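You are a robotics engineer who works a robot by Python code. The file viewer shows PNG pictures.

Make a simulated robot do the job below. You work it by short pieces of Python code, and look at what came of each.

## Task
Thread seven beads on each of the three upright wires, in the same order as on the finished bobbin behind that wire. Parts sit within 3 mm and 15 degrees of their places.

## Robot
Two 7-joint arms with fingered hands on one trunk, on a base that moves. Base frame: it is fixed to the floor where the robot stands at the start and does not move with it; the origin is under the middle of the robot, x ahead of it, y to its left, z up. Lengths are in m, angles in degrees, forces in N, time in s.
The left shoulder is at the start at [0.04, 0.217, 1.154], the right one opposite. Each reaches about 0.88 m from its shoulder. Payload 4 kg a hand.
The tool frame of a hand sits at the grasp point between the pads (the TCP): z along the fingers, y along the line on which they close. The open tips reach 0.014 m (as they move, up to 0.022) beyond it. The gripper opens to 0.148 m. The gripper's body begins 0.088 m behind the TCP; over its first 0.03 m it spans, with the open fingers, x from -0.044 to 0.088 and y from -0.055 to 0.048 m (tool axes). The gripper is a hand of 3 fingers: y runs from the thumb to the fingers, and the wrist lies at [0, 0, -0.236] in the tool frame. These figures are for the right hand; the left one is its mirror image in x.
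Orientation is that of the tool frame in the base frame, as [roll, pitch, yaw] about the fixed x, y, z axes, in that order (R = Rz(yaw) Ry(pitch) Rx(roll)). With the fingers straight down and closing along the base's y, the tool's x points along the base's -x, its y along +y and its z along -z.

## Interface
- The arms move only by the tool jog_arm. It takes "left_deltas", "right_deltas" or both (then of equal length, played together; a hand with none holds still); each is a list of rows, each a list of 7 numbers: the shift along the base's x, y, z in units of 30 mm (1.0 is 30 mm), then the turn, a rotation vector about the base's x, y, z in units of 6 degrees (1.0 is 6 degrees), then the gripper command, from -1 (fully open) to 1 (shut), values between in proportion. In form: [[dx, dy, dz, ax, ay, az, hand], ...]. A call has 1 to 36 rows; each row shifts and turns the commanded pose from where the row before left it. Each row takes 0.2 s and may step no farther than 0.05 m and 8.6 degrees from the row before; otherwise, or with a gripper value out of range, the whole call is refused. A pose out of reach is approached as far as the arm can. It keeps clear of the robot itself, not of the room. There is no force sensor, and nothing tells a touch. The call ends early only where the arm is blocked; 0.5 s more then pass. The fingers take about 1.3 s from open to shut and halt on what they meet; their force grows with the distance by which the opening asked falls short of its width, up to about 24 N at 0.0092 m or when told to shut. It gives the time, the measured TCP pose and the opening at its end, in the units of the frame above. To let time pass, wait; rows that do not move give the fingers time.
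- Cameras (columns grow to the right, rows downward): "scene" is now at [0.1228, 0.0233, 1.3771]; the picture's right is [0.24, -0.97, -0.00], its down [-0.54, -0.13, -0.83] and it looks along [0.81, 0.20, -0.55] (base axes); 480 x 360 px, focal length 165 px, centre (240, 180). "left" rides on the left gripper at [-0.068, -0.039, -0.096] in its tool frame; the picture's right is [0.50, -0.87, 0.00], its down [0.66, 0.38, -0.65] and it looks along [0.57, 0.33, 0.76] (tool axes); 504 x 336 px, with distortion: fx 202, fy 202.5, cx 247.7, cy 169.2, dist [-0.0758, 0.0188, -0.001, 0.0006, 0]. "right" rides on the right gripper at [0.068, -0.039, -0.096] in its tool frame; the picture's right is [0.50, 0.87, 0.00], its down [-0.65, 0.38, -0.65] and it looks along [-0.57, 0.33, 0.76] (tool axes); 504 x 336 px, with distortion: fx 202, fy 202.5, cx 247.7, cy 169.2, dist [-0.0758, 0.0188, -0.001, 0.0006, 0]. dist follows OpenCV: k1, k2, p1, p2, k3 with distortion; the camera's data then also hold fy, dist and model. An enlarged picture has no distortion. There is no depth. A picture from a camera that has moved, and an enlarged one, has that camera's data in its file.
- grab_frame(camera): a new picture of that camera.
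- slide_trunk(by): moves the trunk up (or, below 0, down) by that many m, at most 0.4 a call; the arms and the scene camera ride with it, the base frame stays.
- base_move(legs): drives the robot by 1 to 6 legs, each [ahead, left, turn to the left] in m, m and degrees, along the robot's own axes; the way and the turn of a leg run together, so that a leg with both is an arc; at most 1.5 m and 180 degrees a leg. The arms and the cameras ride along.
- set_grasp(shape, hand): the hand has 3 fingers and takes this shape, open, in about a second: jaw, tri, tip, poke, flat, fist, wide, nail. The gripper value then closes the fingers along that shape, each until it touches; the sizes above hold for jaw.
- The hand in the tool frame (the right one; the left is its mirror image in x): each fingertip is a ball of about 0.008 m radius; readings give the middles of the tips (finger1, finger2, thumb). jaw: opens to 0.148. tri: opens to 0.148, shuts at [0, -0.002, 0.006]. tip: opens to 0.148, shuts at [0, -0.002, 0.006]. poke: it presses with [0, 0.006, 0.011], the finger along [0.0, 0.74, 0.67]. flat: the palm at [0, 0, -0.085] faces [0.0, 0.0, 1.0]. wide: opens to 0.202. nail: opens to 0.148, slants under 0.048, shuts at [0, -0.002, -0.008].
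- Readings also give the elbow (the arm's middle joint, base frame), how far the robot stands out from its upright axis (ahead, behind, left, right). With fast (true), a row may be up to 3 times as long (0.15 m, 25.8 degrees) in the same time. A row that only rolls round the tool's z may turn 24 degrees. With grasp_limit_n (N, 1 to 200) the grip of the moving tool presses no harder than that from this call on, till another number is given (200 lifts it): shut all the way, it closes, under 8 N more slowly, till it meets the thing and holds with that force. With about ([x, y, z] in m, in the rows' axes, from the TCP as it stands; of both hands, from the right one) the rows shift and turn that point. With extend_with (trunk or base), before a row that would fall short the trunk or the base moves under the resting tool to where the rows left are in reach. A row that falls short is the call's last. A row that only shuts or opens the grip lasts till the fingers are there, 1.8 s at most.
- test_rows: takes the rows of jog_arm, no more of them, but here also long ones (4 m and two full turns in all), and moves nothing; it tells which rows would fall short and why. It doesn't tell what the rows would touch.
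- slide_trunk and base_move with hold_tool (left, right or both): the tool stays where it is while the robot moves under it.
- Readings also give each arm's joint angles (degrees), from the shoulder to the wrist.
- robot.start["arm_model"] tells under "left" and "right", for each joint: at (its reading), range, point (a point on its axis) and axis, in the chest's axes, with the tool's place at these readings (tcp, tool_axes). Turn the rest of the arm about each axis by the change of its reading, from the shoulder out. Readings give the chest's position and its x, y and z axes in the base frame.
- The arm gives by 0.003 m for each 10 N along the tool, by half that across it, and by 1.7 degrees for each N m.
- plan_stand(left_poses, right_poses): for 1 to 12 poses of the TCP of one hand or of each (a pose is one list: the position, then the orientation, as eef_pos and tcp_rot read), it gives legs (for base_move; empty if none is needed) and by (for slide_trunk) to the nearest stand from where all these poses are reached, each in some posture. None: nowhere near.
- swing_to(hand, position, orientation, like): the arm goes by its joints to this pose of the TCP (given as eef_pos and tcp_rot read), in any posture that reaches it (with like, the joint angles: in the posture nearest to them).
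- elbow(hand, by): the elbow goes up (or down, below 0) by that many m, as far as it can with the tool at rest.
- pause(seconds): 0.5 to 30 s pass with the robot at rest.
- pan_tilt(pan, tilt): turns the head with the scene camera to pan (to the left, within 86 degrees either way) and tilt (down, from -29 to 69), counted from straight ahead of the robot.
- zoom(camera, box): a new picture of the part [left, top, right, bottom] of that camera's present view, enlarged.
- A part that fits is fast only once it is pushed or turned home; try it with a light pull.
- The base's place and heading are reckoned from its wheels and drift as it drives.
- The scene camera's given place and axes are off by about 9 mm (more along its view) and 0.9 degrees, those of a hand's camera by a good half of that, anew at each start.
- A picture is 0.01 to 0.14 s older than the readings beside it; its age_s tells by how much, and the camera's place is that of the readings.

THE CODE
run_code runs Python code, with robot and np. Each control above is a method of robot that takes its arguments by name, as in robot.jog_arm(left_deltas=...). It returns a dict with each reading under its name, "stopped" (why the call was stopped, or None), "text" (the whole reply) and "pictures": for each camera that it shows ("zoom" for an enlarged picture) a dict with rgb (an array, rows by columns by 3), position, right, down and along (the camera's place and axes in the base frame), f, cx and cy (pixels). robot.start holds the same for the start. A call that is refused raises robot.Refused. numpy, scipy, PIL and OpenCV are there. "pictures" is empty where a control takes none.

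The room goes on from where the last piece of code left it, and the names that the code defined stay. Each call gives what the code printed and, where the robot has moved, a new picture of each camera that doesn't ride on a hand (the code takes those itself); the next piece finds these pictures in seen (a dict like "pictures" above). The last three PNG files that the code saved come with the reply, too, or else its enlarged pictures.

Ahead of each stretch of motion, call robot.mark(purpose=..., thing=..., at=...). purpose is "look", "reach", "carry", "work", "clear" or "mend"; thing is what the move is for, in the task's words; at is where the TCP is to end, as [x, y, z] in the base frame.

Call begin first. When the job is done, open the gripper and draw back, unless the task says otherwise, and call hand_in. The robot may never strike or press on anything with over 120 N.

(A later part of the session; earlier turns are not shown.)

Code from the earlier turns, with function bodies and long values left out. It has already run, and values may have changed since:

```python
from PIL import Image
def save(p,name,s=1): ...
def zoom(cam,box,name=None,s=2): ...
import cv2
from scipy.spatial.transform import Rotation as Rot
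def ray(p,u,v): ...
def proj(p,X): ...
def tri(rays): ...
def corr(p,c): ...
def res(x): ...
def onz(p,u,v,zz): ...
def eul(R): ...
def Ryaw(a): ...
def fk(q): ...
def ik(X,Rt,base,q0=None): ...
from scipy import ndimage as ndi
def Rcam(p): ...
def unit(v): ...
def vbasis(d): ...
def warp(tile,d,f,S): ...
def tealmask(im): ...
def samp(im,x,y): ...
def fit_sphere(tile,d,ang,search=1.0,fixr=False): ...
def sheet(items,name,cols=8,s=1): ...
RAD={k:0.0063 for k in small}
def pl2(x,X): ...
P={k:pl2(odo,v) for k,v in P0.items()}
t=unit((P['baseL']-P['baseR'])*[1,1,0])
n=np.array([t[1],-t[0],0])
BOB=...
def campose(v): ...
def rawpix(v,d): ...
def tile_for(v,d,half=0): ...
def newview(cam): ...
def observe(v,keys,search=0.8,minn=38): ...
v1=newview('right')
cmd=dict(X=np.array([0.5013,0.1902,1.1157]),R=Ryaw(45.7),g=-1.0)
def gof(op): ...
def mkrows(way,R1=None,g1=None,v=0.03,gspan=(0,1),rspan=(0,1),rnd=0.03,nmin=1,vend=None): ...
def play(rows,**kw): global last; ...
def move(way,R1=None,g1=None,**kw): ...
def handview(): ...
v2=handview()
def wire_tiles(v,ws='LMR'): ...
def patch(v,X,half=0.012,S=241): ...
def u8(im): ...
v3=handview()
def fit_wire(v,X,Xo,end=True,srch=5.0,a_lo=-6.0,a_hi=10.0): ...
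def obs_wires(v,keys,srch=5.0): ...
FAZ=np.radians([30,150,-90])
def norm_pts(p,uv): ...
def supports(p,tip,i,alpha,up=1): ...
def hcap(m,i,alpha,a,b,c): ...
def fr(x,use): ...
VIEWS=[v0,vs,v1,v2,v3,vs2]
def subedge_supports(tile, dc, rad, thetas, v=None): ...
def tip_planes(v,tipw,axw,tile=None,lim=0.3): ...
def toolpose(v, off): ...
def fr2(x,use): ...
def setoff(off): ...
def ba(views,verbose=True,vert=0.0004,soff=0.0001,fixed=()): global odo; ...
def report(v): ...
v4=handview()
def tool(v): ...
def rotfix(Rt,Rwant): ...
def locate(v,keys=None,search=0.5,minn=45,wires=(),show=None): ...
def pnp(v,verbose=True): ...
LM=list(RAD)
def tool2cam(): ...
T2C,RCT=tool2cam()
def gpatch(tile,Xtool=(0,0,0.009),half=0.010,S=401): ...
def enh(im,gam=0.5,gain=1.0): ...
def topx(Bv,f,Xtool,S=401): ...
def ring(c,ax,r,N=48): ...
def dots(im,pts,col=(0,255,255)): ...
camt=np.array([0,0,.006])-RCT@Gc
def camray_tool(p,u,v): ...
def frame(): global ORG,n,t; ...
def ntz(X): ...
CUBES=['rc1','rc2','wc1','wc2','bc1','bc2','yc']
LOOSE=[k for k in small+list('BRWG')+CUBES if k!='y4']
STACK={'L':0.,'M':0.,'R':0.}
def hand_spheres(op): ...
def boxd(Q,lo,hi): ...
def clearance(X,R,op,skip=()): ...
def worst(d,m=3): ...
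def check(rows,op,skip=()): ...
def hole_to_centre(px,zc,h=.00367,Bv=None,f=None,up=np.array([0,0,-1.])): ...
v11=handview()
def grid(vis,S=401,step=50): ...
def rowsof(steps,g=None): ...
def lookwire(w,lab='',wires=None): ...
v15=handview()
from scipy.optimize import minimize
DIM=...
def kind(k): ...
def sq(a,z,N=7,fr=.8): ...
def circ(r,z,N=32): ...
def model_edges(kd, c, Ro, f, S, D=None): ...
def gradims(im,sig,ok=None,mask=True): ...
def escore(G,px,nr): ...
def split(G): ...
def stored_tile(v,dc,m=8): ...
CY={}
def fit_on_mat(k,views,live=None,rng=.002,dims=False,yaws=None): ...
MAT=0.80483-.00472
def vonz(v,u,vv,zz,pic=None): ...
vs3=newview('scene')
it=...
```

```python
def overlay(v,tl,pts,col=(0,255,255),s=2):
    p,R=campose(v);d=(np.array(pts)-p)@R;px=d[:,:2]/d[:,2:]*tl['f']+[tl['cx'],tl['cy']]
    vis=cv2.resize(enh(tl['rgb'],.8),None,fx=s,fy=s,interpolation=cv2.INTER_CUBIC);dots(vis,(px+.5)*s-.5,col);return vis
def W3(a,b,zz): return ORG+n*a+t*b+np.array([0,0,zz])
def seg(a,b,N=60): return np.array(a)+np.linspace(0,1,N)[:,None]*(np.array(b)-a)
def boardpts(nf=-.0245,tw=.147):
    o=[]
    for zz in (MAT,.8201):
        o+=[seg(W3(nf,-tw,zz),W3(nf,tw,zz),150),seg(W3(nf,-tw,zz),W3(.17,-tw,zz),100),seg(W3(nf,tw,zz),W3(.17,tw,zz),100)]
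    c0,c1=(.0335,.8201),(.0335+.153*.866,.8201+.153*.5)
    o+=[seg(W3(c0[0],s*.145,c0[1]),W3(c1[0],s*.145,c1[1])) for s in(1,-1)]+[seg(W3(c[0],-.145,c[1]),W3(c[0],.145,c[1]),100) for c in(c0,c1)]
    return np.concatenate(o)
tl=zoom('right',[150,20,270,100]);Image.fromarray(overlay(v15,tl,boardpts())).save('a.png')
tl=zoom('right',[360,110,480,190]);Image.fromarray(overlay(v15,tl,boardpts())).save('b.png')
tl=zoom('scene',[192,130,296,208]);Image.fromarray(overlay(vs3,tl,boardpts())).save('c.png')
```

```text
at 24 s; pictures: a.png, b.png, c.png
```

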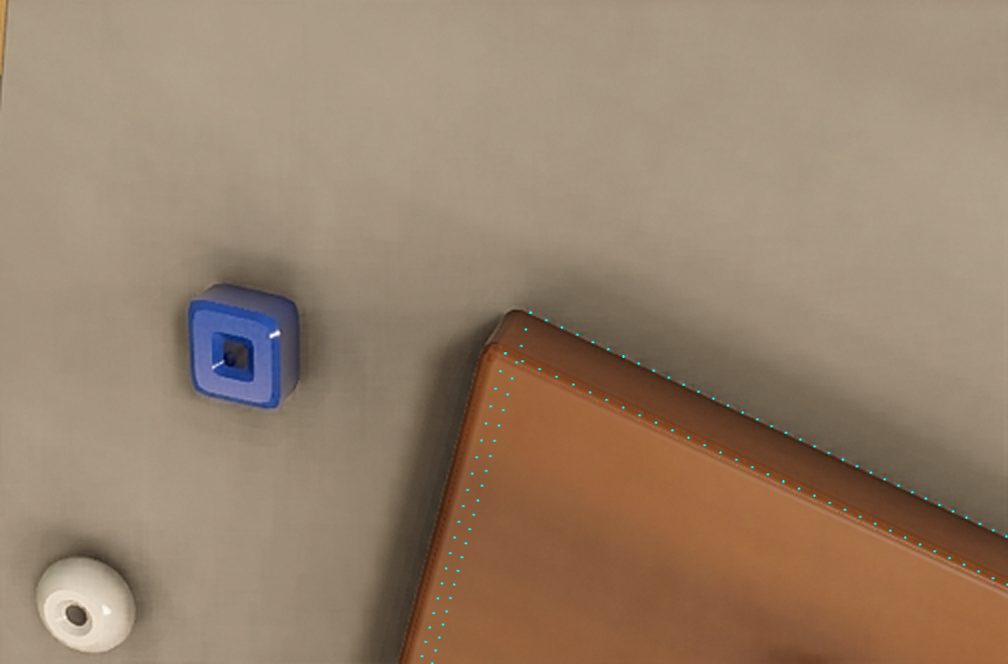

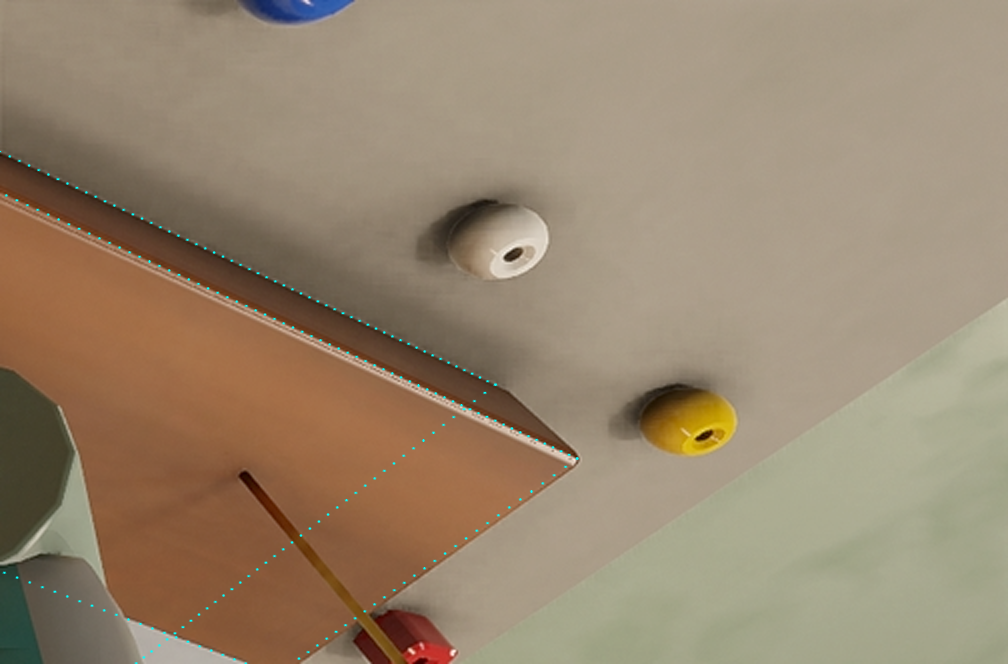

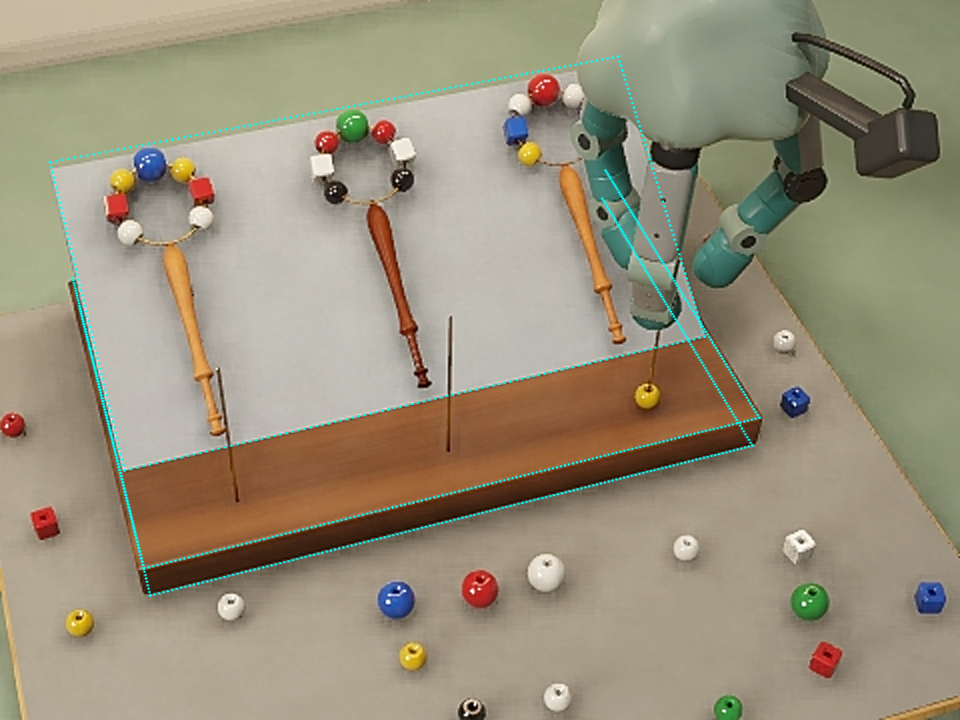

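```python
def clearance(X,R,op,skip=()):
    S=hand_spheres(op);W=S[:,:3]@R.T+X;r=S[:,3];Q=ntz(W);out={}
    out['block']=(boxd(Q,[-.025,-.15,.79],[.17,.15,.8201])-r).min()
    c,s_=np.cos(np.radians(30)),np.sin(np.radians(30));dq=Q-[.0335,0,.8201];Qc=np.c_[dq[:,0]*c+dq[:,2]*s_,dq[:,1],-dq[:,0]*s_+dq[:,2]*c]
    out['card']=min((boxd(Qc,[0,-.146,-.03],[.153,.146,0.001])-r).min(),(boxd(Qc,[0,-.127,-.03],[.15,.127,0.017])-r).min())
    for w in 'LMR':
        if w in skip: continue
        pts=P['base'+w]+np.linspace(0,1,44)[:,None]*(P['tip'+w]-P['base'+w]);rw=np.where(pts[:,2]<.8201+STACK[w]-.002,.0085 if STACK[w]>.035 else .007,.00075)
        out['wire'+w]=min((np.linalg.norm(W[:,None]-pts[None],axis=2)-r[:,None]-rw).min(),(boxd((pts-X)@R,[-.044,-.048,-.136],[.044,.048,-.085])-rw).min())
    for k in LOOSE:
        if k not in skip: out[k]=(np.linalg.norm(W-P[k],axis=1)-r-RAD.get(k,.0075)).min()
    return out
def worst(d,m=3): return [(k,round(float(d[k])*1e3,1)) for k in sorted(d,key=d.get)[:m]]
def Rz(a): return Rot.from_euler('z',a,degrees=True).as_matrix()
def obs_cube(v,k):
    p,R=campose(v);dc=R.T@(P[k]-p);D=np.linalg.norm(dc)
    if dc[2]<=0: return
    tl=tile_for(v,dc,v['pic']['f']*.011/D/unit(dc)[2])
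    if tl is None: return
    f=120/(.012/D);im,Bv,ok=warp(tl,dc,f,241);px,nr=model_edges('cube',Bv.T@dc,(R@Bv).T@Rz(CY[k]),f,241)
    G=[split(gradims(im,s_,ok)) for s_ in (3.,1.3)];g=np.arange(-24,25,4)
    x=np.array(max(((a,b) for a in g for b in g),key=lambda s:escore(G[0],px+s,nr)),float)
    for l in (0,1): x=minimize(lambda s:-escore(G[l],px+s,nr),x,method='Nelder-Mead',options=dict(initial_simplex=np.r_[[x],x+np.eye(2)*2],xatol=.1,fatol=.05)).x
    sc=escore(G[1],px+x,nr)
    if sc>115: v['ob'][k]=dict(d=Bv@unit([x[0],x[1],f]),n=55,ang=0)
def occluded(v,X,r):
    p,R=campose(v);Xt,Rt=tool(v);S=hand_spheres(max(last['right_opening'],.005))[:-2];W=S[:,:3]@Rt.T+Xt-p;d=unit(X-p);D=np.linalg.norm(X-p)
    a=W@d;return (np.linalg.norm(W-a[:,None]*d,axis=1)<S[:,3]+r*a/D*.3)[(a>0)&(a<D-.012)].any()
def inside(v,X,m=9):
    p,R=campose(v);dc=R.T@(X-p)
    if dc[2]<.3*np.linalg.norm(dc): return False
    u=rawpix(v,dc);return m<u[0]<504-m and m<u[1]<336-m
def look(ws=True,skip=(),show=None):
    v=handview();ok=lambda k,r:k not in skip and inside(v,P[k]) and not occluded(v,P[k],r)
    it=observe(v,[k for k in RAD if (k in LOOSE or k in BOB) and ok(k,RAD[k])],.5,42)
    for k in CUBES:
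        if k in LOOSE and ok(k,.007): obs_cube(v,k)
    wk=[k for k in ['tipL','tipM','tipR']+['base'+w for w in 'LMR' if STACK[w]==0] if ok(k,.008)]
    it+=obs_wires(v,wk,2.5)
    for k in list(v['wires']):
        if v['wires'][k]['n']<30: del v['wires'][k]
    pnp(v,False)
    for rep in range(2):
        p,R=campose(v);err={k:np.linalg.norm(np.cross(R.T@(P[k]-p),o['d']))*1e3 for dd in (v['ob'],v['wires']) for k,o in dd.items()}
        bad=[k for k,e in err.items() if e>(1.0,.6)[rep]]
        for k in bad: v['ob'].pop(k,None);v['wires'].pop(k,None)
        if bad: print(' dropped',{k:round(err[k],1) for k in bad})
        pnp(v,rep==1)
    if show: sheet(it,show)
    v['Xt'],v['Rt']=report(v);return v
BIAS=np.array([-.0004,-.0004,.0023]);RB=Rot.from_rotvec(np.radians([.08,.02,-.1])).as_matrix()
OPEN={'small':.019,'big':.0245,'cube':.021}
def tips_clear(Xt,Rt,op):
    r=op/2+.008;return np.array([(Xt+Rt@[r*np.cos(a),r*np.sin(a),.006])[2]-.008-MAT for a in FAZ])
def grasp_pose(k,Rg,cl=.0003):
    op=OPEN[kind(k)];X=P[k].copy();ax=Rg[:,2]
    X=X-ax*.009
    for _ in range(3): X=X-ax*(cl-tips_clear(X,Rg,op).min())/-ax[2]
    return X
def approach(k,Rg,thing,hov=.011,via=None):
    global CUR
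    CUR=dict(k=k,Rg=Rg,thing=thing);op=OPEN[kind(k)];G=grasp_pose(k,Rg);up=-Rg[:,2]
    H=G+up*hov-BIAS;S=cmd['X'];zt=.9305
    d=(H-S)*[1,1,0];L=np.linalg.norm(d)
    way=via or [np.r_[S[:2],zt+.004],np.r_[(S+d/L*min(L*.6,max(.05,L-.07)))[:2],zt+.002],H+up*.045,H]
    rows=mkrows(way,RB@Rg,gof(op),v=.034,rspan=(.15,.8),rnd=.035)
    cl=check(rows,max(op,.022),[k]);print('path',worst(cl),'end',worst(clearance(G,Rg,op,[k])));return rows,G
def go(rows,G):
    robot.mark(purpose='reach',thing=CUR['thing'],at=[float(x) for x in G]);play(rows);return measure()
def measure():
    k=CUR['k'];v=look();CUR['v']=v;CUR['vis']=fit_on_mat(k,[v],v,.001)
    G=grasp_pose(k,CUR['Rg']);CUR['d']=G-v['Xt'];print('to go',(CUR['d']*1e3).round(2),'tips over mat',(tips_clear(v['Xt'],v['Rt'],OPEN[kind(k)])*1e3).round(2));return v
def settle(gain=1.0):
    v=CUR['v'];move([cmd['X']+CUR['d']*gain],rotfix(v['Rt'],CUR['Rg']) if np.linalg.norm(CUR['d'])>.004 else None,v=.01);return measure()
rows,G=approach('bc1',Ryaw(5.4),'blue cube bead');print(robot.test_rows(right_deltas=rows)['text'])
go(rows,G);sheet(CUR['vis'],'a.png',1,2)
```

```text
path [('wireR', 9.4), ('wc2', 29.3), ('rc2', 29.6)] end [('wc2', 26.1), ('rc2', 26.4), ('G', 28.7)]
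every row is in reach
right fingertips at the last pose, as now bent (base frame): [[0.589, -0.149, 0.819], [0.62, -0.146, 0.819], [0.607, -0.175, 0.82]]
t=26.7 rows=11 stopped=None cmd=[ 0.6066 -0.1551  0.8231] dX=[-3.4 -1.4  4.1] dR=[-0.08 -0.02  0.1 ] open=0.0221 tips=[[0.0166, 0.0089, 0.0056], [-0.0163, 0.0091, 0.0061], [0.0002, -0.0198, 0.0046]]
pnp 13 cost 8.6 e [0.1  1.02 0.6 ] [0.09 0.   0.01]
tool [ 0.604  -0.156   0.8267] minus cmd [-2.67 -0.88  3.58] rot err [ 0.03 -0.04  0.11]
bc1 shift [0.02 0.04] yaw 4.5 [] score 158 1
to go [  2.3    0.52 -12.28] tips over mat [12.59 12.6  12.54]
at 27 s; pictures: scene, a.png
```

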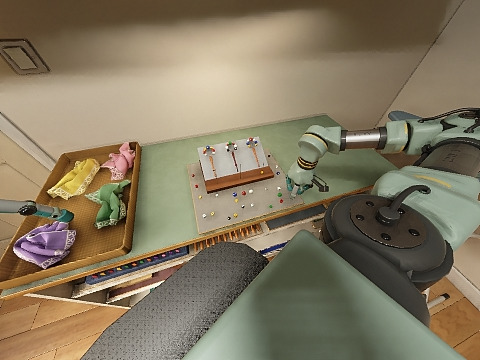

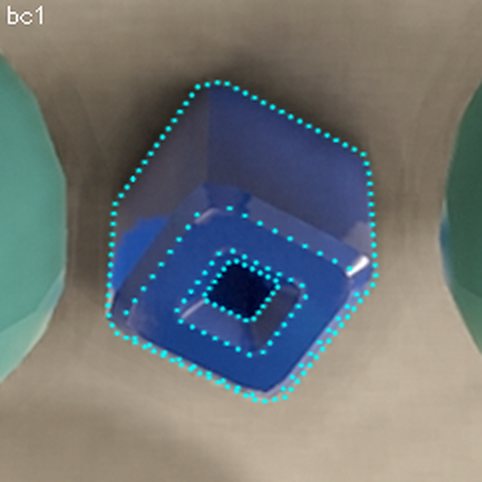

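```python
CUR['d'][2]+=.0006
settle();sheet(CUR['vis'],'a.png',1,2)
```

```text
t=27.5 rows=2 stopped=None cmd=[ 0.6089 -0.1546  0.8114] dX=[-3.8 -1.5  2.8] dR=[0.02 0.06 0.11] open=0.0222 tips=[[0.0166, 0.0089, 0.0056], [-0.0163, 0.0091, 0.0061], [0.0002, -0.0198, 0.0046]]
pnp 13 cost 8.1 e [-0.86 -0.29 -0.33] [-0.11 -0.08  0.05]
tool [ 0.6064 -0.1554  0.8148] minus cmd [-2.5  -0.84  3.35] rot err [0.15 0.02 0.17]
bc1 shift [ 0.09 -0.01] yaw 5.0 [] score 156 1
to go [-0.08 -0.05 -0.37] tips over mat [0.71 0.68 0.63]
at 28 s; pictures: scene, a.png
```

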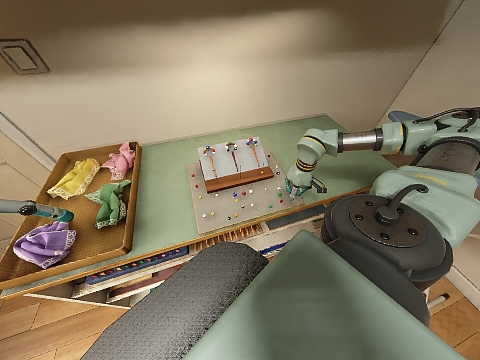

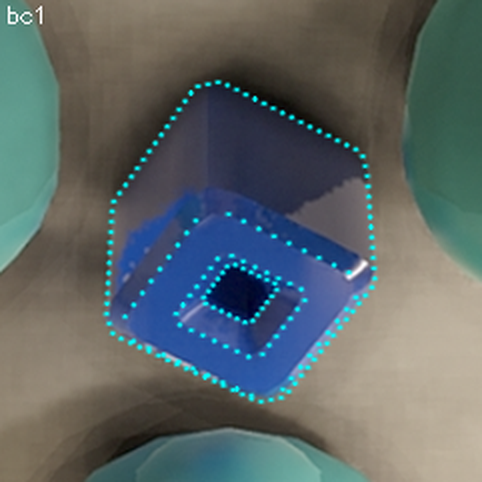

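```python
def inhand(lab='',gain=None,rng=1.5,tiltw=1.0):
    kd=kind(CUR['k']);tl=zoom('right',[208,121,292,177]);im,Bv,f=gpatch(tl)
    gn=gain or float(np.clip(110/np.percentile(im[120:260,170:230].max(2),80),1,4))
    G=[split(gradims(np.clip(im*gn,0,255),s_)) for s_ in (3.5,1.8)]
    c0=CUR['c'];R0=CUR['Ro'];M=RCT@Bv;ex=unit(np.cross([0,0,1.],-camt));ey=np.cross([0,0,1.],ex)
    def pose(x):
        c=c0+ex*x[0]*1e-3+ey*x[1]*1e-3;Ro=Rot.from_rotvec([x[2]*.15,x[3]*.15,x[4]*.15 if kd=='cube' else 0]).as_matrix()@R0;return c,Ro
    def ed(x):
        c,Ro=pose(x);return model_edges(kd,Bv.T@T2C(c),M.T@Ro,f,401)
    def cost(x,l): return -escore(G[l],*ed(x))+tiltw*(x[2]**2+x[3]**2+.5*x[4]**2)*2
    g=np.arange(-rng,rng+.01,.25);x=np.array(min(([a,b,0,0,0] for a in g for b in g),key=lambda x:cost(x,0)),float)
    for l in (0,1,1): x=minimize(cost,x,args=(l,),method='Nelder-Mead',options=dict(initial_simplex=np.r_[[x],x+np.eye(5)*.2],xatol=.01,fatol=.02)).x
    c,Ro=pose(x);CUR['c'],CUR['Ro']=c,Ro;up=CUR['Rg'].T@[0,0,1.]
    tp=np.array(last['right_fingertips'])
    print('in hand',(c*1e3).round(2),'axis',Ro[:,2].round(3),'tilt',round(np.degrees(np.arccos(np.clip(Ro[:,2]@up,-1,1))),1),'x',x.round(2),'score',round(-cost(x,1)),'tips mid',(tp.mean(0)*1e3).round(1))
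    raw=enh(im,.55,gn*1.2);vis=raw.copy();dots(vis,ed(x)[0]);CUR['patch']=(Bv,f);return [(lab,raw),(lab+' fit',vis)]
def close(force=2.5):
    k=CUR['k'];play([[0,0,0,0,0,0,1.0]],grasp_limit_n=force)
    v=look(skip=[k]);CUR['v']=v;CUR['c']=v['Rt'].T@(P[k]-v['Xt']);CUR['Ro']=v['Rt'].T@Rz(CY.get(k,0));print('before',CUR['c']*1e3)
    return inhand('shut')
sheet(close(),'a.png',2,1.3)
```

```text
t=28.7 rows=1 stopped=None cmd=[ 0.6089 -0.1546  0.8114] dX=[-3.5 -1.5  2.4] dR=[0.02 0.06 0.11] open=0.0115 tips=[[0.0094, 0.0054, 0.0064], [-0.0121, 0.0057, 0.0057], [0.0005, -0.0125, 0.0046]]
pnp 12 cost 7.4 e [-0.84 -0.19 -0.19] [-0.12 -0.07  0.06]
tool [ 0.6068 -0.1554  0.8145] minus cmd [-2.13 -0.82  3.07] rot err [0.17 0.05 0.16]
before [ 0.4433 -0.0529  9.1397]
in hand [-1.02 -1.33  9.14] axis [-0.014 -0.035 -0.999] tilt 2.1 x [ 1.85 -0.6  -0.25  0.11  0.38] score 95 tips mid [-0.7 -0.5  5.6]
at 29 s; pictures: scene, a.png
```

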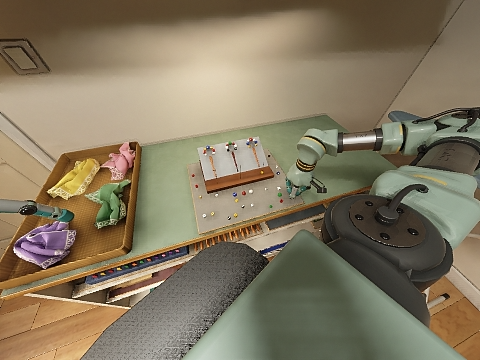

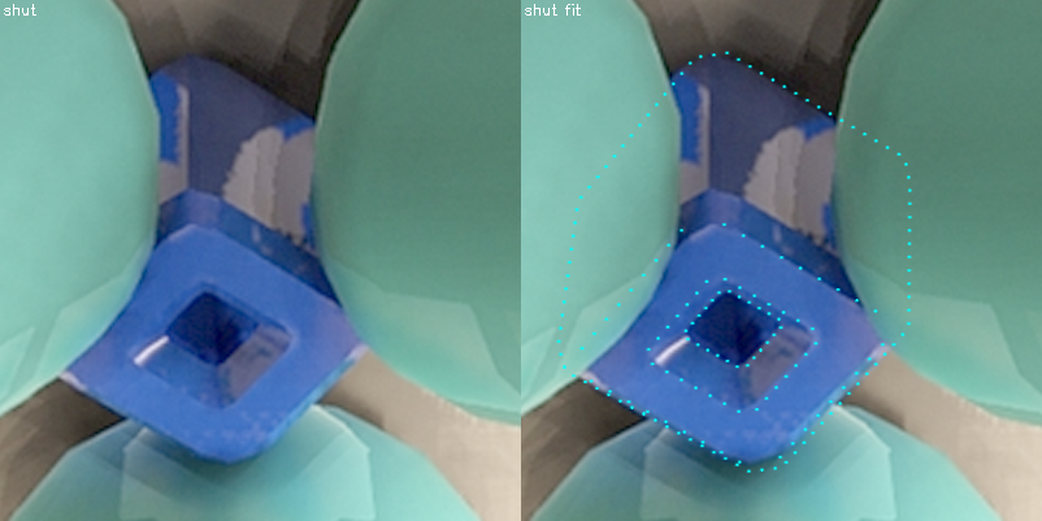

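```python
CH=np.array([-.0008,-.0011,0])
def entrance(frac=.75):
    h=DIM[kind(CUR['k'])]['h'];up=CUR['Rg'].T@[0,0,1.];ax=unit(CUR['Ro'][:,2]*frac+up*(1-frac));return CUR['c']-ax*h
def carry(w,turn=0,gap=.009,via=None):
    k=CUR['k'];CUR['w']=w;Rw=Rz(turn)@CUR['Rg'];CUR['Rw']=Rw
    if k in LOOSE: LOOSE.remove(k)
    H=P['tip'+w]+[0,0,.00075+gap]-Rw@entrance()-BIAS;S=cmd['X'];d=(S-H)*[1,1,0];L=np.linalg.norm(d)
    way=via or [S-CUR['Rg'][:,2]*.045,H+d/L*min(.05,L*.7)+[0,0,.012],H+[0,0,.012],H]
    rows=mkrows(way,Rz(turn)@cmd['R'],v=.03,rspan=(.25,.85));print('path',worst(check(rows,.012)));return rows,H
def over(rows,H):
    robot.mark(purpose='carry',thing=CUR['thing']+' to the '+dict(L='left',M='middle',R='right')[CUR['w']]+' wire',at=[float(x) for x in H+BIAS]);play(rows);return aimlook('over')
def aimlook(lab,fit=True):
    w=CUR['w'];v=handview0=look(skip=['tip'+w]);CUR['v']=v
    it=inhand(lab,rng=.75) if fit else None
    Xt,Rt=v['Xt'],v['Rt'];d=P['tip'+w]+[0,0,.00075]-(Xt+Rt@entrance());CUR['d']=d;print('tip top - entrance',(d*1e3).round(2))
    Bv,f=CUR['patch'];dots(it[1][1],topx(Bv,f,(P['tip'+w]-np.linspace(0,.02,11)[:,None]*[0,0,1]-Xt)@Rt),(255,0,0));return it
rows,H=carry('R');sheet(over(rows,H),'a.png',2,1.3)
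```

```text
path [('wireR', 13.5), ('wc2', 28.4), ('G', 28.8)]
t=31.6 rows=12 stopped=None cmd=[ 0.7004 -0.0297  0.9271] dX=[-0.9 -0.9  3.8] dR=[0.02 0.06 0.11] open=0.0116 tips=[[0.0094, 0.0054, 0.0064], [-0.0121, 0.0057, 0.0057], [0.0005, -0.0125, 0.0046]]
pnp 17 cost 7.6 e [ 0.58 -0.06 -0.39] [-0.09  0.02 -0.14]
tool [ 0.6997 -0.0306  0.9301] minus cmd [-0.64 -0.87  3.01] rot err [0.07 0.05 0.14]
in hand [-1.14 -1.5   9.14] axis [-0.009  0.004 -1.   ] tilt 0.5 x [ 0.2  -0.02  0.26 -0.03  0.41] score 108 tips mid [-0.7 -0.5  5.6]
tip top - entrance [ 0.1   0.76 -9.71]
at 32 s; pictures: scene, a.png
```

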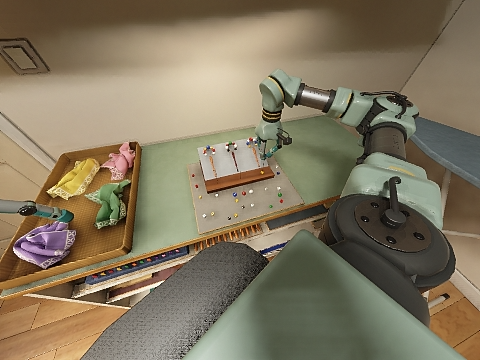

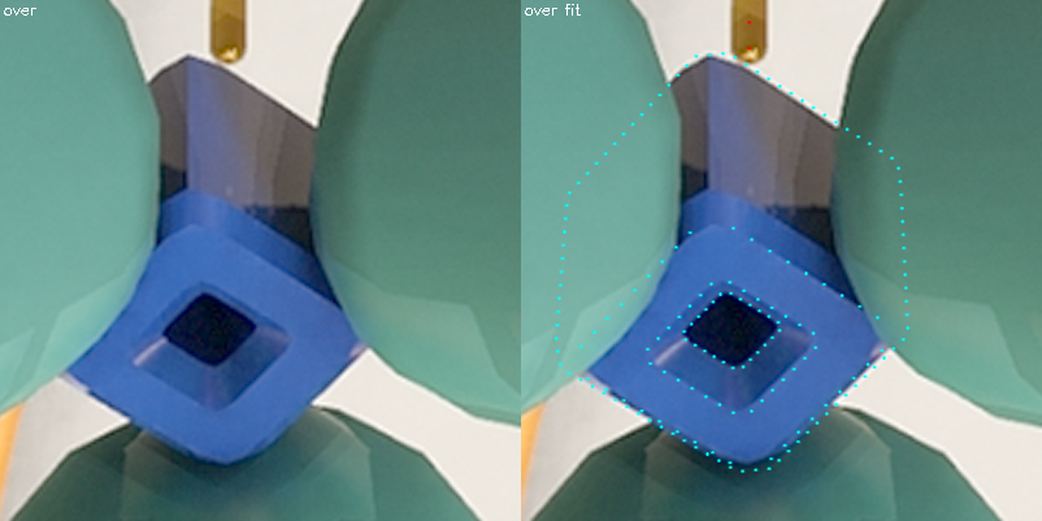

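```python
def thread(tol=1.0):
    w=CUR['w'];h=DIM[kind(CUR['k'])]['h']
    robot.mark(purpose='work',thing='thread '+CUR['thing']+' on the '+dict(L='left',M='middle',R='right')[w]+' wire',at=[float(x) for x in CUR['v']['Xt']+CUR['d']-[0,0,2*h+.001]])
    it=[]
    for rep in range(3):
        d=CUR['d']
        if d[2]>-.0028 and np.hypot(*d[:2])<tol*1e-3: break
        move([cmd['X']+np.r_[d[:2],min(0,d[2]+.0013)]],v=.008);it=aimlook('at tip')
    else: print('NOT CENTRED');return it
    d=CUR['d'];dz=d[2]-2*h-.0012;z0=max(dz,min(-.0005,d[2]-.0003));N=3
    play(rowsof([np.r_[d[:2]*.7,z0]]+[[0,0,(dz-z0)/N]]*N))
    return it+aimlook('on')
sheet(thread(),'a.png',2,1.2)
```

```text
t=32.5 rows=2 stopped=None cmd=[ 0.7005 -0.0289  0.9187] dX=[-1.7 -0.5  2.4] dR=[0.02 0.06 0.11] open=0.0116 tips=[[0.0094, 0.0054, 0.0064], [-0.0121, 0.0057, 0.0057], [0.0005, -0.0125, 0.0046]]
pnp 16 cost 6.1 e [0.15 0.3  0.16] [-0.13 -0.03  0.03]
tool [ 0.6989 -0.0288  0.9211] minus cmd [-1.56  0.12  2.37] rot err [0.07 0.04 0.14]
in hand [-1.11 -1.8   9.14] axis [-0.003  0.069 -0.998] tilt 4.0 x [ 0.25  0.18  0.44 -0.05  0.22] score 109 tips mid [-0.7 -0.5  5.6]
tip top - entrance [ 0.87 -0.43 -0.66]
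t=33.8 rows=4 stopped=None cmd=[ 0.7011 -0.0292  0.9063] dX=[-0.7 -0.6  2.2] dR=[0.02 0.06 0.11] open=0.012 tips=[[0.0094, 0.0054, 0.0064], [-0.0121, 0.0057, 0.0057], [0.0001, -0.0134, 0.0055]]
pnp 15 cost 7.3 e [-0.01  1.1   0.57] [ 0.01 -0.03  0.05]
tool [ 0.7005 -0.0291  0.9096] minus cmd [-0.61  0.07  3.29] rot err [0.09 0.02 0.15]
in hand [-1.   -1.78  9.14] axis [-0.024  0.043 -0.999] tilt 2.8 x [-0.08  0.08 -0.18  0.13  0.11] score 113 tips mid [-0.9 -0.8  5.9]
tip top - entrance [-0.49 -0.2  10.78]
at 34 s; pictures: scene, a.png
```

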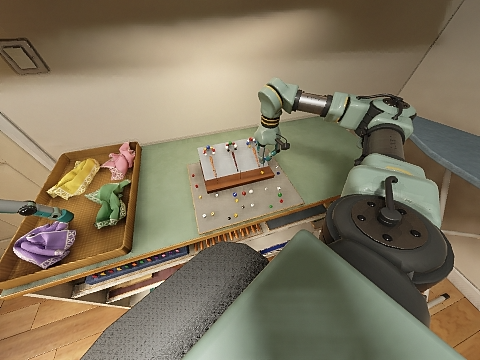

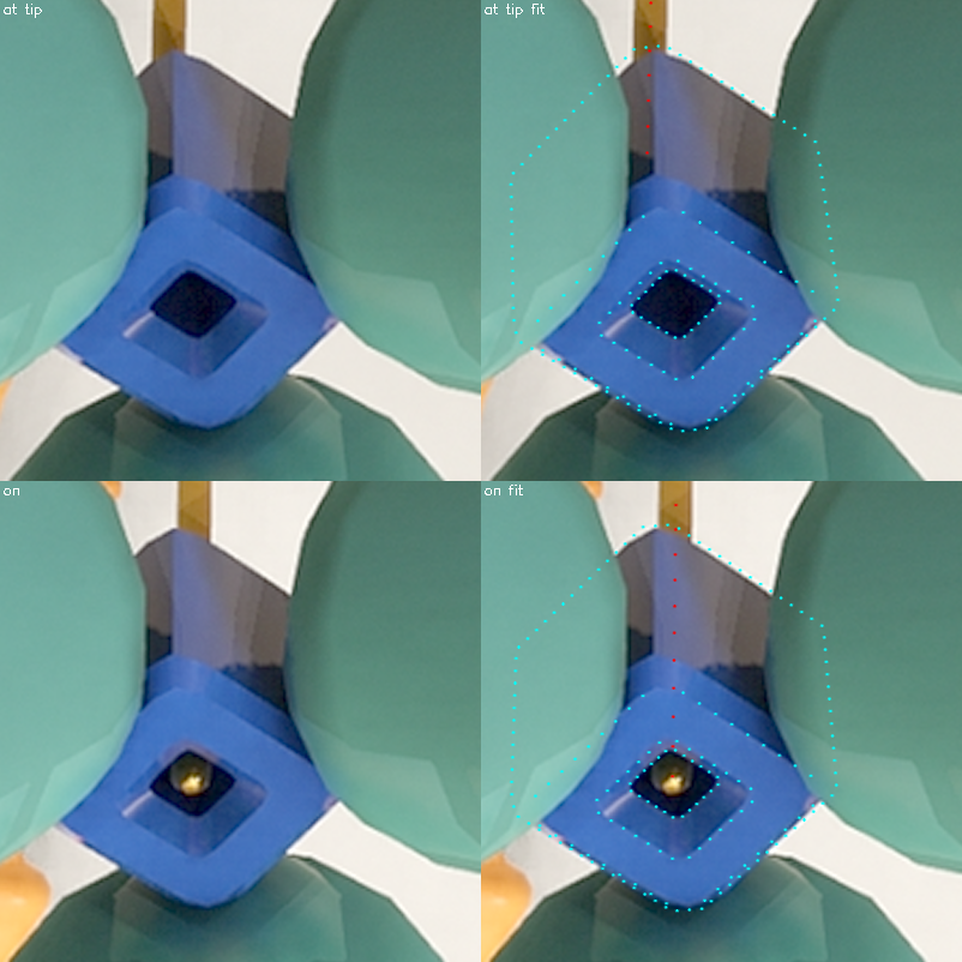

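```python
DONE={'L':[],'M':[],'R':['y4']};STACK['R']=.00944
def release(name='c.png'):
    w=CUR['w'];k=CUR['k']
    robot.mark(purpose='clear',thing=CUR['thing']+' on the wire',at=[float(x) for x in CUR['v']['Xt']+[0,0,.022]])
    play([[0,0,0,0,0,0,gof(.027 if kind(k)=='big' else .022)]]);STACK[w]+=2*DIM[kind(k)]['h'];DONE[w].append(k)
    return zoom('right',[185,85,311,169],name,1.3)
def grasp_pose(k,Rg,cl=.0003):
    op=OPEN[kind(k)];ax=Rg[:,2];X=P[k]-ax*.009-Rg@CH
    for _ in range(3): X=X-ax*(cl-tips_clear(X,Rg,op).min())/-ax[2]
    return X
def down(lat=.9,zmax=.55,zmin=-.45):
    CUR['d'][2]+=.0004;settle()
    for rep in range(2):
        d=CUR['d']*1e3
        if np.hypot(*d[:2])<lat and -zmax<d[2]<-zmin+.3: return True
        settle()
    d=CUR['d']*1e3;return np.hypot(*d[:2])<lat and -zmax<d[2]<-zmin+.3
BIAS=np.array([-.0008,-.0006,.0028])
release()
rows,G=approach('w3',Ryaw(10),'white round bead');go(rows,G);print(down());sheet(CUR['vis'],'a.png',1,1.5)
```

```text
t=35.0 rows=1 stopped=None cmd=[ 0.7011 -0.0292  0.9063] dX=[-0.5 -0.5  2.2] dR=[ 0.03 -0.04  0.11] open=0.0225 tips=[[0.0164, 0.0094, 0.0058], [-0.0157, 0.0093, 0.0056], [-0.0001, -0.019, 0.0056]]
path [('wireR', 8.8), ('wc2', 17.9), ('block', 19.2)] end [('wc2', 14.6), ('block', 14.9), ('wireR', 26.0)]
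t=37.1 rows=8 stopped=None cmd=[ 0.6265 -0.0476  0.8226] dX=[-2.9  0.1  3.3] dR=[-0.18 -0.04  0.  ] open=0.0181 tips=[[0.0149, 0.0096, 0.0061], [-0.0147, 0.0091, 0.0051], [-0.0002, -0.0175, 0.0055]]
pnp 11 cost 5.4 e [0.35 0.02 0.79] [ 0.03 -0.06 -0.02]
tool [ 0.6246 -0.047   0.8256] minus cmd [-1.92  0.61  2.95] rot err [-0.14 -0.07  0.04]
w3 shift [-0.08 -0.06] yaw 0 [] score 150 1
to go [  1.04  -1.27 -11.15] tips over mat [11.43 11.45 11.47]
t=38.0 rows=2 stopped=None cmd=[ 0.6276 -0.0489  0.8119] dX=[-2.3 -2.1  2. ] dR=[-0.24 -0.08  0.04] open=0.0181 tips=[[0.0149, 0.0096, 0.0061], [-0.0147, 0.0091, 0.0051], [-0.0002, -0.0175, 0.0055]]
pnp 12 cost 8.6 e [ 0.65 -0.28 -0.98] [ 0.05  0.01 -0.02]
tool [ 0.6261 -0.0503  0.8151] minus cmd [-1.46 -1.38  3.23] rot err [-0.18 -0.17 -0.01]
w3 shift [0.   0.07] yaw 0 [] score 166 1
to go [-0.46  2.07 -0.67] tips over mat [0.94 0.99 0.99]
t=38.7 rows=1 stopped=None cmd=[ 0.6271 -0.0468  0.8112] dX=[-3.  -2.1  3.3] dR=[-0.24 -0.08 -0.06] open=0.0197 tips=[[0.0156, 0.0086, 0.0061], [-0.0147, 0.0091, 0.0051], [-0.0001, -0.0176, 0.005]]
pnp 11 cost 7.5 e [-0.83 -0.03 -0.71] [-0.04 -0.02 -0.01]
tool [ 0.6251 -0.0482  0.8147] minus cmd [-2.04 -1.38  3.49] rot err [-0.21 -0.13 -0.03]
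w3 shift [-0.01 -0.03] yaw 0 [] score 165 1
to go [ 0.57 -0.04 -0.26] tips over mat [0.53 0.56 0.59]
True
at 39 s; pictures: scene, c.png, a.png
```

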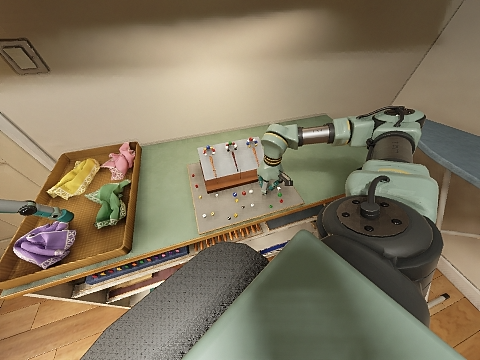

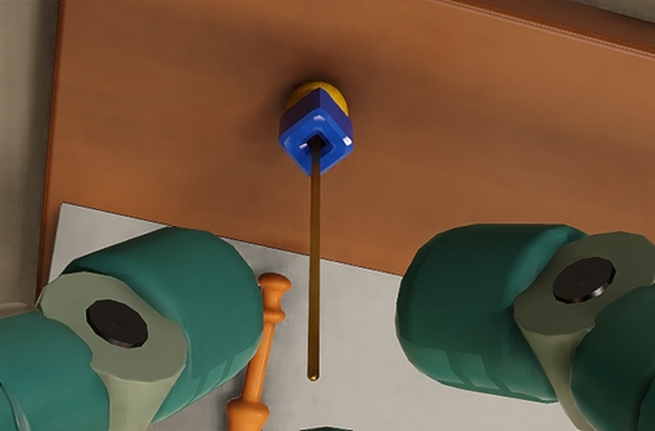

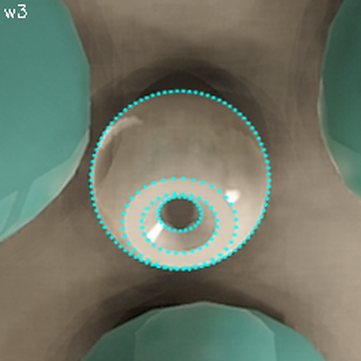

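```python
def inhand(lab='',gain=None,rng=1.5,tiltw=3.0):
    kd=kind(CUR['k']);tl=zoom('right',[208,121,292,177]);im,Bv,f=gpatch(tl)
    gn=gain or float(np.clip(110/np.percentile(im[120:260,170:230].max(2),80),1,4))
    G=[split(gradims(np.clip(im*gn,0,255),s_)) for s_ in (3.5,1.8)]
    c0=CUR['c'];R0=CUR['Ro'];M=RCT@Bv;ex=unit(np.cross([0,0,1.],-camt));ey=np.cross([0,0,1.],ex);up=CUR['Rg'].T@[0,0,1.]
    def pose(x):
        c=c0+ex*x[0]*1e-3+ey*x[1]*1e-3;Ro=Rot.from_rotvec([x[2]*.15,x[3]*.15,x[4]*.15 if kd=='cube' else 0]).as_matrix()@R0;return c,Ro
    def cost(x,l):
        c,Ro=pose(x);return -escore(G[l],*model_edges(kd,Bv.T@T2C(c),M.T@Ro,f,401))+tiltw*((np.cross(Ro[:,2],up)**2).sum()/.15**2+.3*x[4]**2)
    g=np.arange(-rng,rng+.01,.25);x=np.array(min(([a,b,0,0,0] for a in g for b in g),key=lambda x:cost(x,0)),float)
    for l in (0,1,1): x=minimize(cost,x,args=(l,),method='Nelder-Mead',options=dict(initial_simplex=np.r_[[x],x+np.eye(5)*.2],xatol=.01,fatol=.02)).x
    c,Ro=pose(x);CUR['c'],CUR['Ro']=c,Ro;tp=np.array(last['right_fingertips'])
    print('in hand',(c*1e3).round(2),'axis',Ro[:,2].round(2),'tilt',round(np.degrees(np.arccos(np.clip(Ro[:,2]@up,-1,1))),1),'x',x.round(2),'score',round(-cost(x,1)),'tips mid',(tp.mean(0)*1e3).round(1))
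    raw=enh(im,.55,gn*1.2);vis=raw.copy();dots(vis,model_edges(kd,Bv.T@T2C(c),M.T@Ro,f,401)[0]);CUR['patch']=(Bv,f);return [(lab,raw),(lab+' fit',vis)]
sheet(close(2.5),'a.png',2,1.3)
```

```text
t=39.7 rows=1 stopped=None cmd=[ 0.6271 -0.0468  0.8112] dX=[-3.1 -1.8  3.7] dR=[-0.24 -0.08 -0.06] open=0.0048 tips=[[0.0084, 0.005, 0.0061], [-0.0103, 0.0054, 0.0066], [-0.0003, -0.0123, 0.0061]]
pnp 11 cost 6.1 e [-0.98 -0.01 -0.67] [-0.05 -0.06 -0.  ]
tool [ 0.625  -0.0479  0.8152] minus cmd [-2.13 -1.04  4.03] rot err [-0.16 -0.18 -0.01]
before [-1.3679 -1.5758 10.3835]
in hand [-0.9  -0.65 10.38] axis [-0.03  0.03 -1.  ] tilt 2.7 x [-1.04 -0.07  0.24  0.2   0.02] score 81 tips mid [-0.7 -0.6  6.3]
at 40 s; pictures: scene, a.png
```

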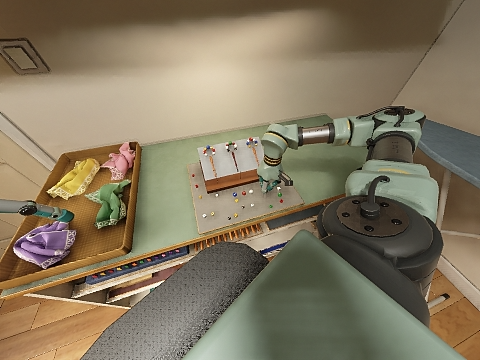

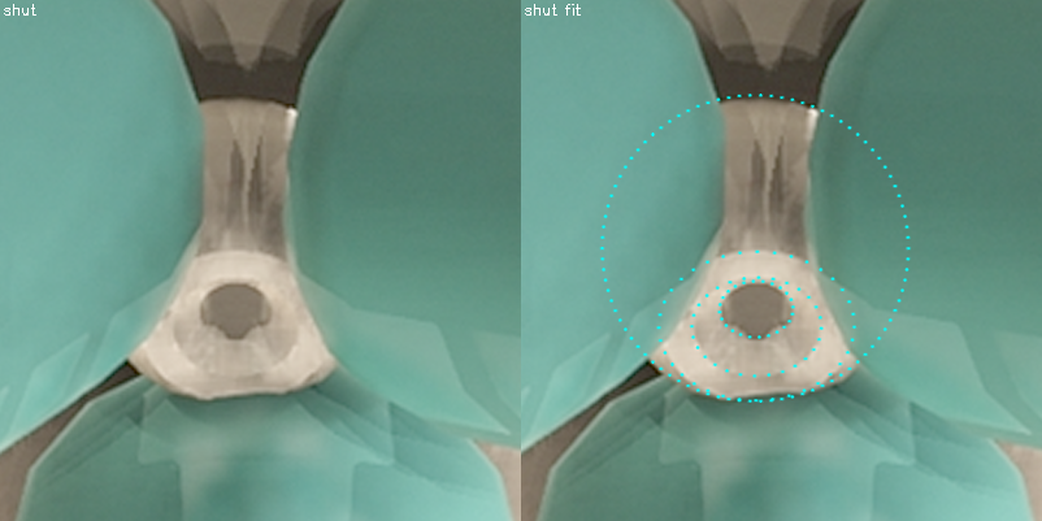

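```python
rows,H=carry('R');sheet(over(rows,H),'a.png',2,1.3)
```

```text
path [('wireR', 14.3), ('block', 17.1), ('wc2', 18.8)]
t=42.4 rows=10 stopped=None cmd=[ 0.701  -0.03    0.9273] dX=[-2.8 -0.5  1.9] dR=[-0.07  0.15  0.04] open=0.0048 tips=[[0.0084, 0.005, 0.0061], [-0.0101, 0.0047, 0.0064], [0.0004, -0.0112, 0.006]]
pnp 20 cost 10.4 e [ 0.52 -0.7  -0.06] [-0.04  0.01 -0.03]
tool [ 0.6997 -0.0304  0.9302] minus cmd [-1.29 -0.43  2.92] rot err [-0.14  0.09 -0.05]
in hand [-0.5  -0.6  10.38] axis [-0.02  0.01 -1.  ] tilt 1.3 x [-0.24  0.32 -0.15 -0.09  0.07] score 83 tips mid [-0.4 -0.5  6.2]
tip top - entrance [ 0.89 -0.23 -9.11]
at 42 s; pictures: scene, a.png
```

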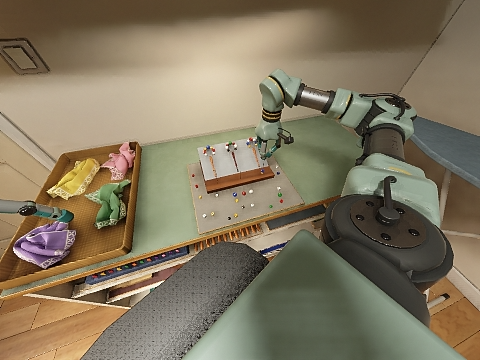

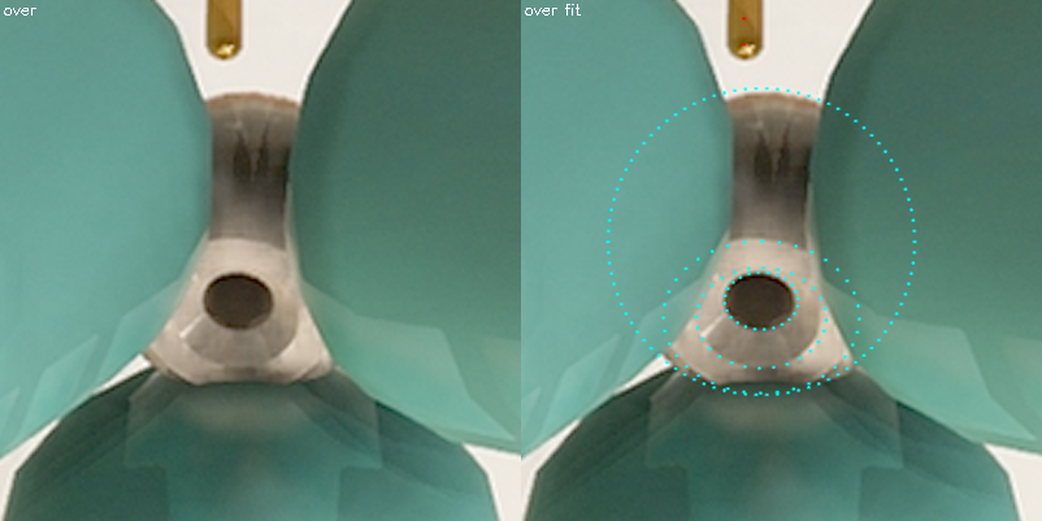

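```python
def thread(tol=1.0):
    w=CUR['w'];h=DIM[kind(CUR['k'])]['h']
    robot.mark(purpose='work',thing='thread '+CUR['thing']+' on the '+dict(L='left',M='middle',R='right')[w]+' wire',at=[float(x) for x in CUR['v']['Xt']+CUR['d']-[0,0,2*h+.001]])
    it=[]
    for rep in range(4):
        d=CUR['d']
        if d[2]>-.003 and np.hypot(*d[:2])<tol*1e-3: break
        if rep==3: print('NOT CENTRED');return it
        move([cmd['X']+np.r_[d[:2],min(0,d[2]+.0014)]],v=.005);it=aimlook('at tip')
    d=CUR['d'];dz=d[2]-min(2*h,.0105)-.0015;z0=max(dz,min(-.0005,d[2]-.0003));N=3
    play(rowsof([np.r_[d[:2]*.7,z0]]+[[0,0,(dz-z0)/N]]*N))
    return it+aimlook('on')
sheet(thread(),'a.png',2,1.2)
```

```text
t=43.5 rows=3 stopped=None cmd=[ 0.7018 -0.0302  0.9196] dX=[-0.3 -1.4  2.3] dR=[-0.17  0.13  0.04] open=0.0047 tips=[[0.0084, 0.005, 0.0061], [-0.0101, 0.0047, 0.0064], [0.0004, -0.0112, 0.006]]
pnp 17 cost 9.1 e [-0.44 -0.11 -0.45] [-0.08 -0.03  0.05]
tool [ 0.7017 -0.0309  0.9225] minus cmd [-0.1  -0.67  2.87] rot err [-0.17  0.13 -0.06]
in hand [-0.37 -0.59 10.38] axis [-0.03  0.   -1.  ] tilt 1.5 x [-0.07  0.1  -0.08  0.05  0.04] score 81 tips mid [-0.4 -0.5  6.2]
tip top - entrance [-1.01  0.22 -1.36]
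t=43.8 rows=1 stopped=None cmd=[ 0.7008 -0.03    0.9196] dX=[ 0.5 -1.3  2.2] dR=[-0.17  0.13  0.04] open=0.0047 tips=[[0.0084, 0.005, 0.0061], [-0.0101, 0.0047, 0.0064], [0.0004, -0.0112, 0.006]]
pnp 17 cost 6.3 e [-0.36 -0.13 -0.49] [-0.07 -0.02  0.05]
tool [ 0.7016 -0.0305  0.9224] minus cmd [ 0.76 -0.55  2.75] rot err [-0.15  0.13 -0.02]
in hand [-0.24 -0.47 10.38] axis [-0.03 -0.01 -1.  ] tilt 1.6 x [-0.17  0.05 -0.08 -0.01  0.09] score 80 tips mid [-0.4 -0.5  6.2]
tip top - entrance [-0.7  -0.27 -1.23]
t=45.1 rows=4 stopped=None cmd=[ 0.7003 -0.0302  0.9074] dX=[-1.7 -1.7  2.5] dR=[-0.17  0.13  0.04] open=0.0044 tips=[[0.009, 0.0052, 0.0071], [-0.0089, 0.0063, 0.0061], [0.0004, -0.0112, 0.006]]
pnp 16 cost 12.9 e [-0.85  1.44  0.14] [0.01 0.04 0.02]
tool [ 0.6997 -0.0315  0.9107] minus cmd [-0.69 -1.34  3.22] rot err [-0.13  0.1  -0.02]
in hand [-0.34 -0.47 10.38] axis [ 0.02  0.02 -1.  ] tilt 1.7 x [ 0.05 -0.09  0.2  -0.34  0.06] score 79 tips mid [0.2 0.1 6.4]
tip top - entrance [ 0.93  0.76 10.47]
at 45 s; pictures: scene, a.png
```

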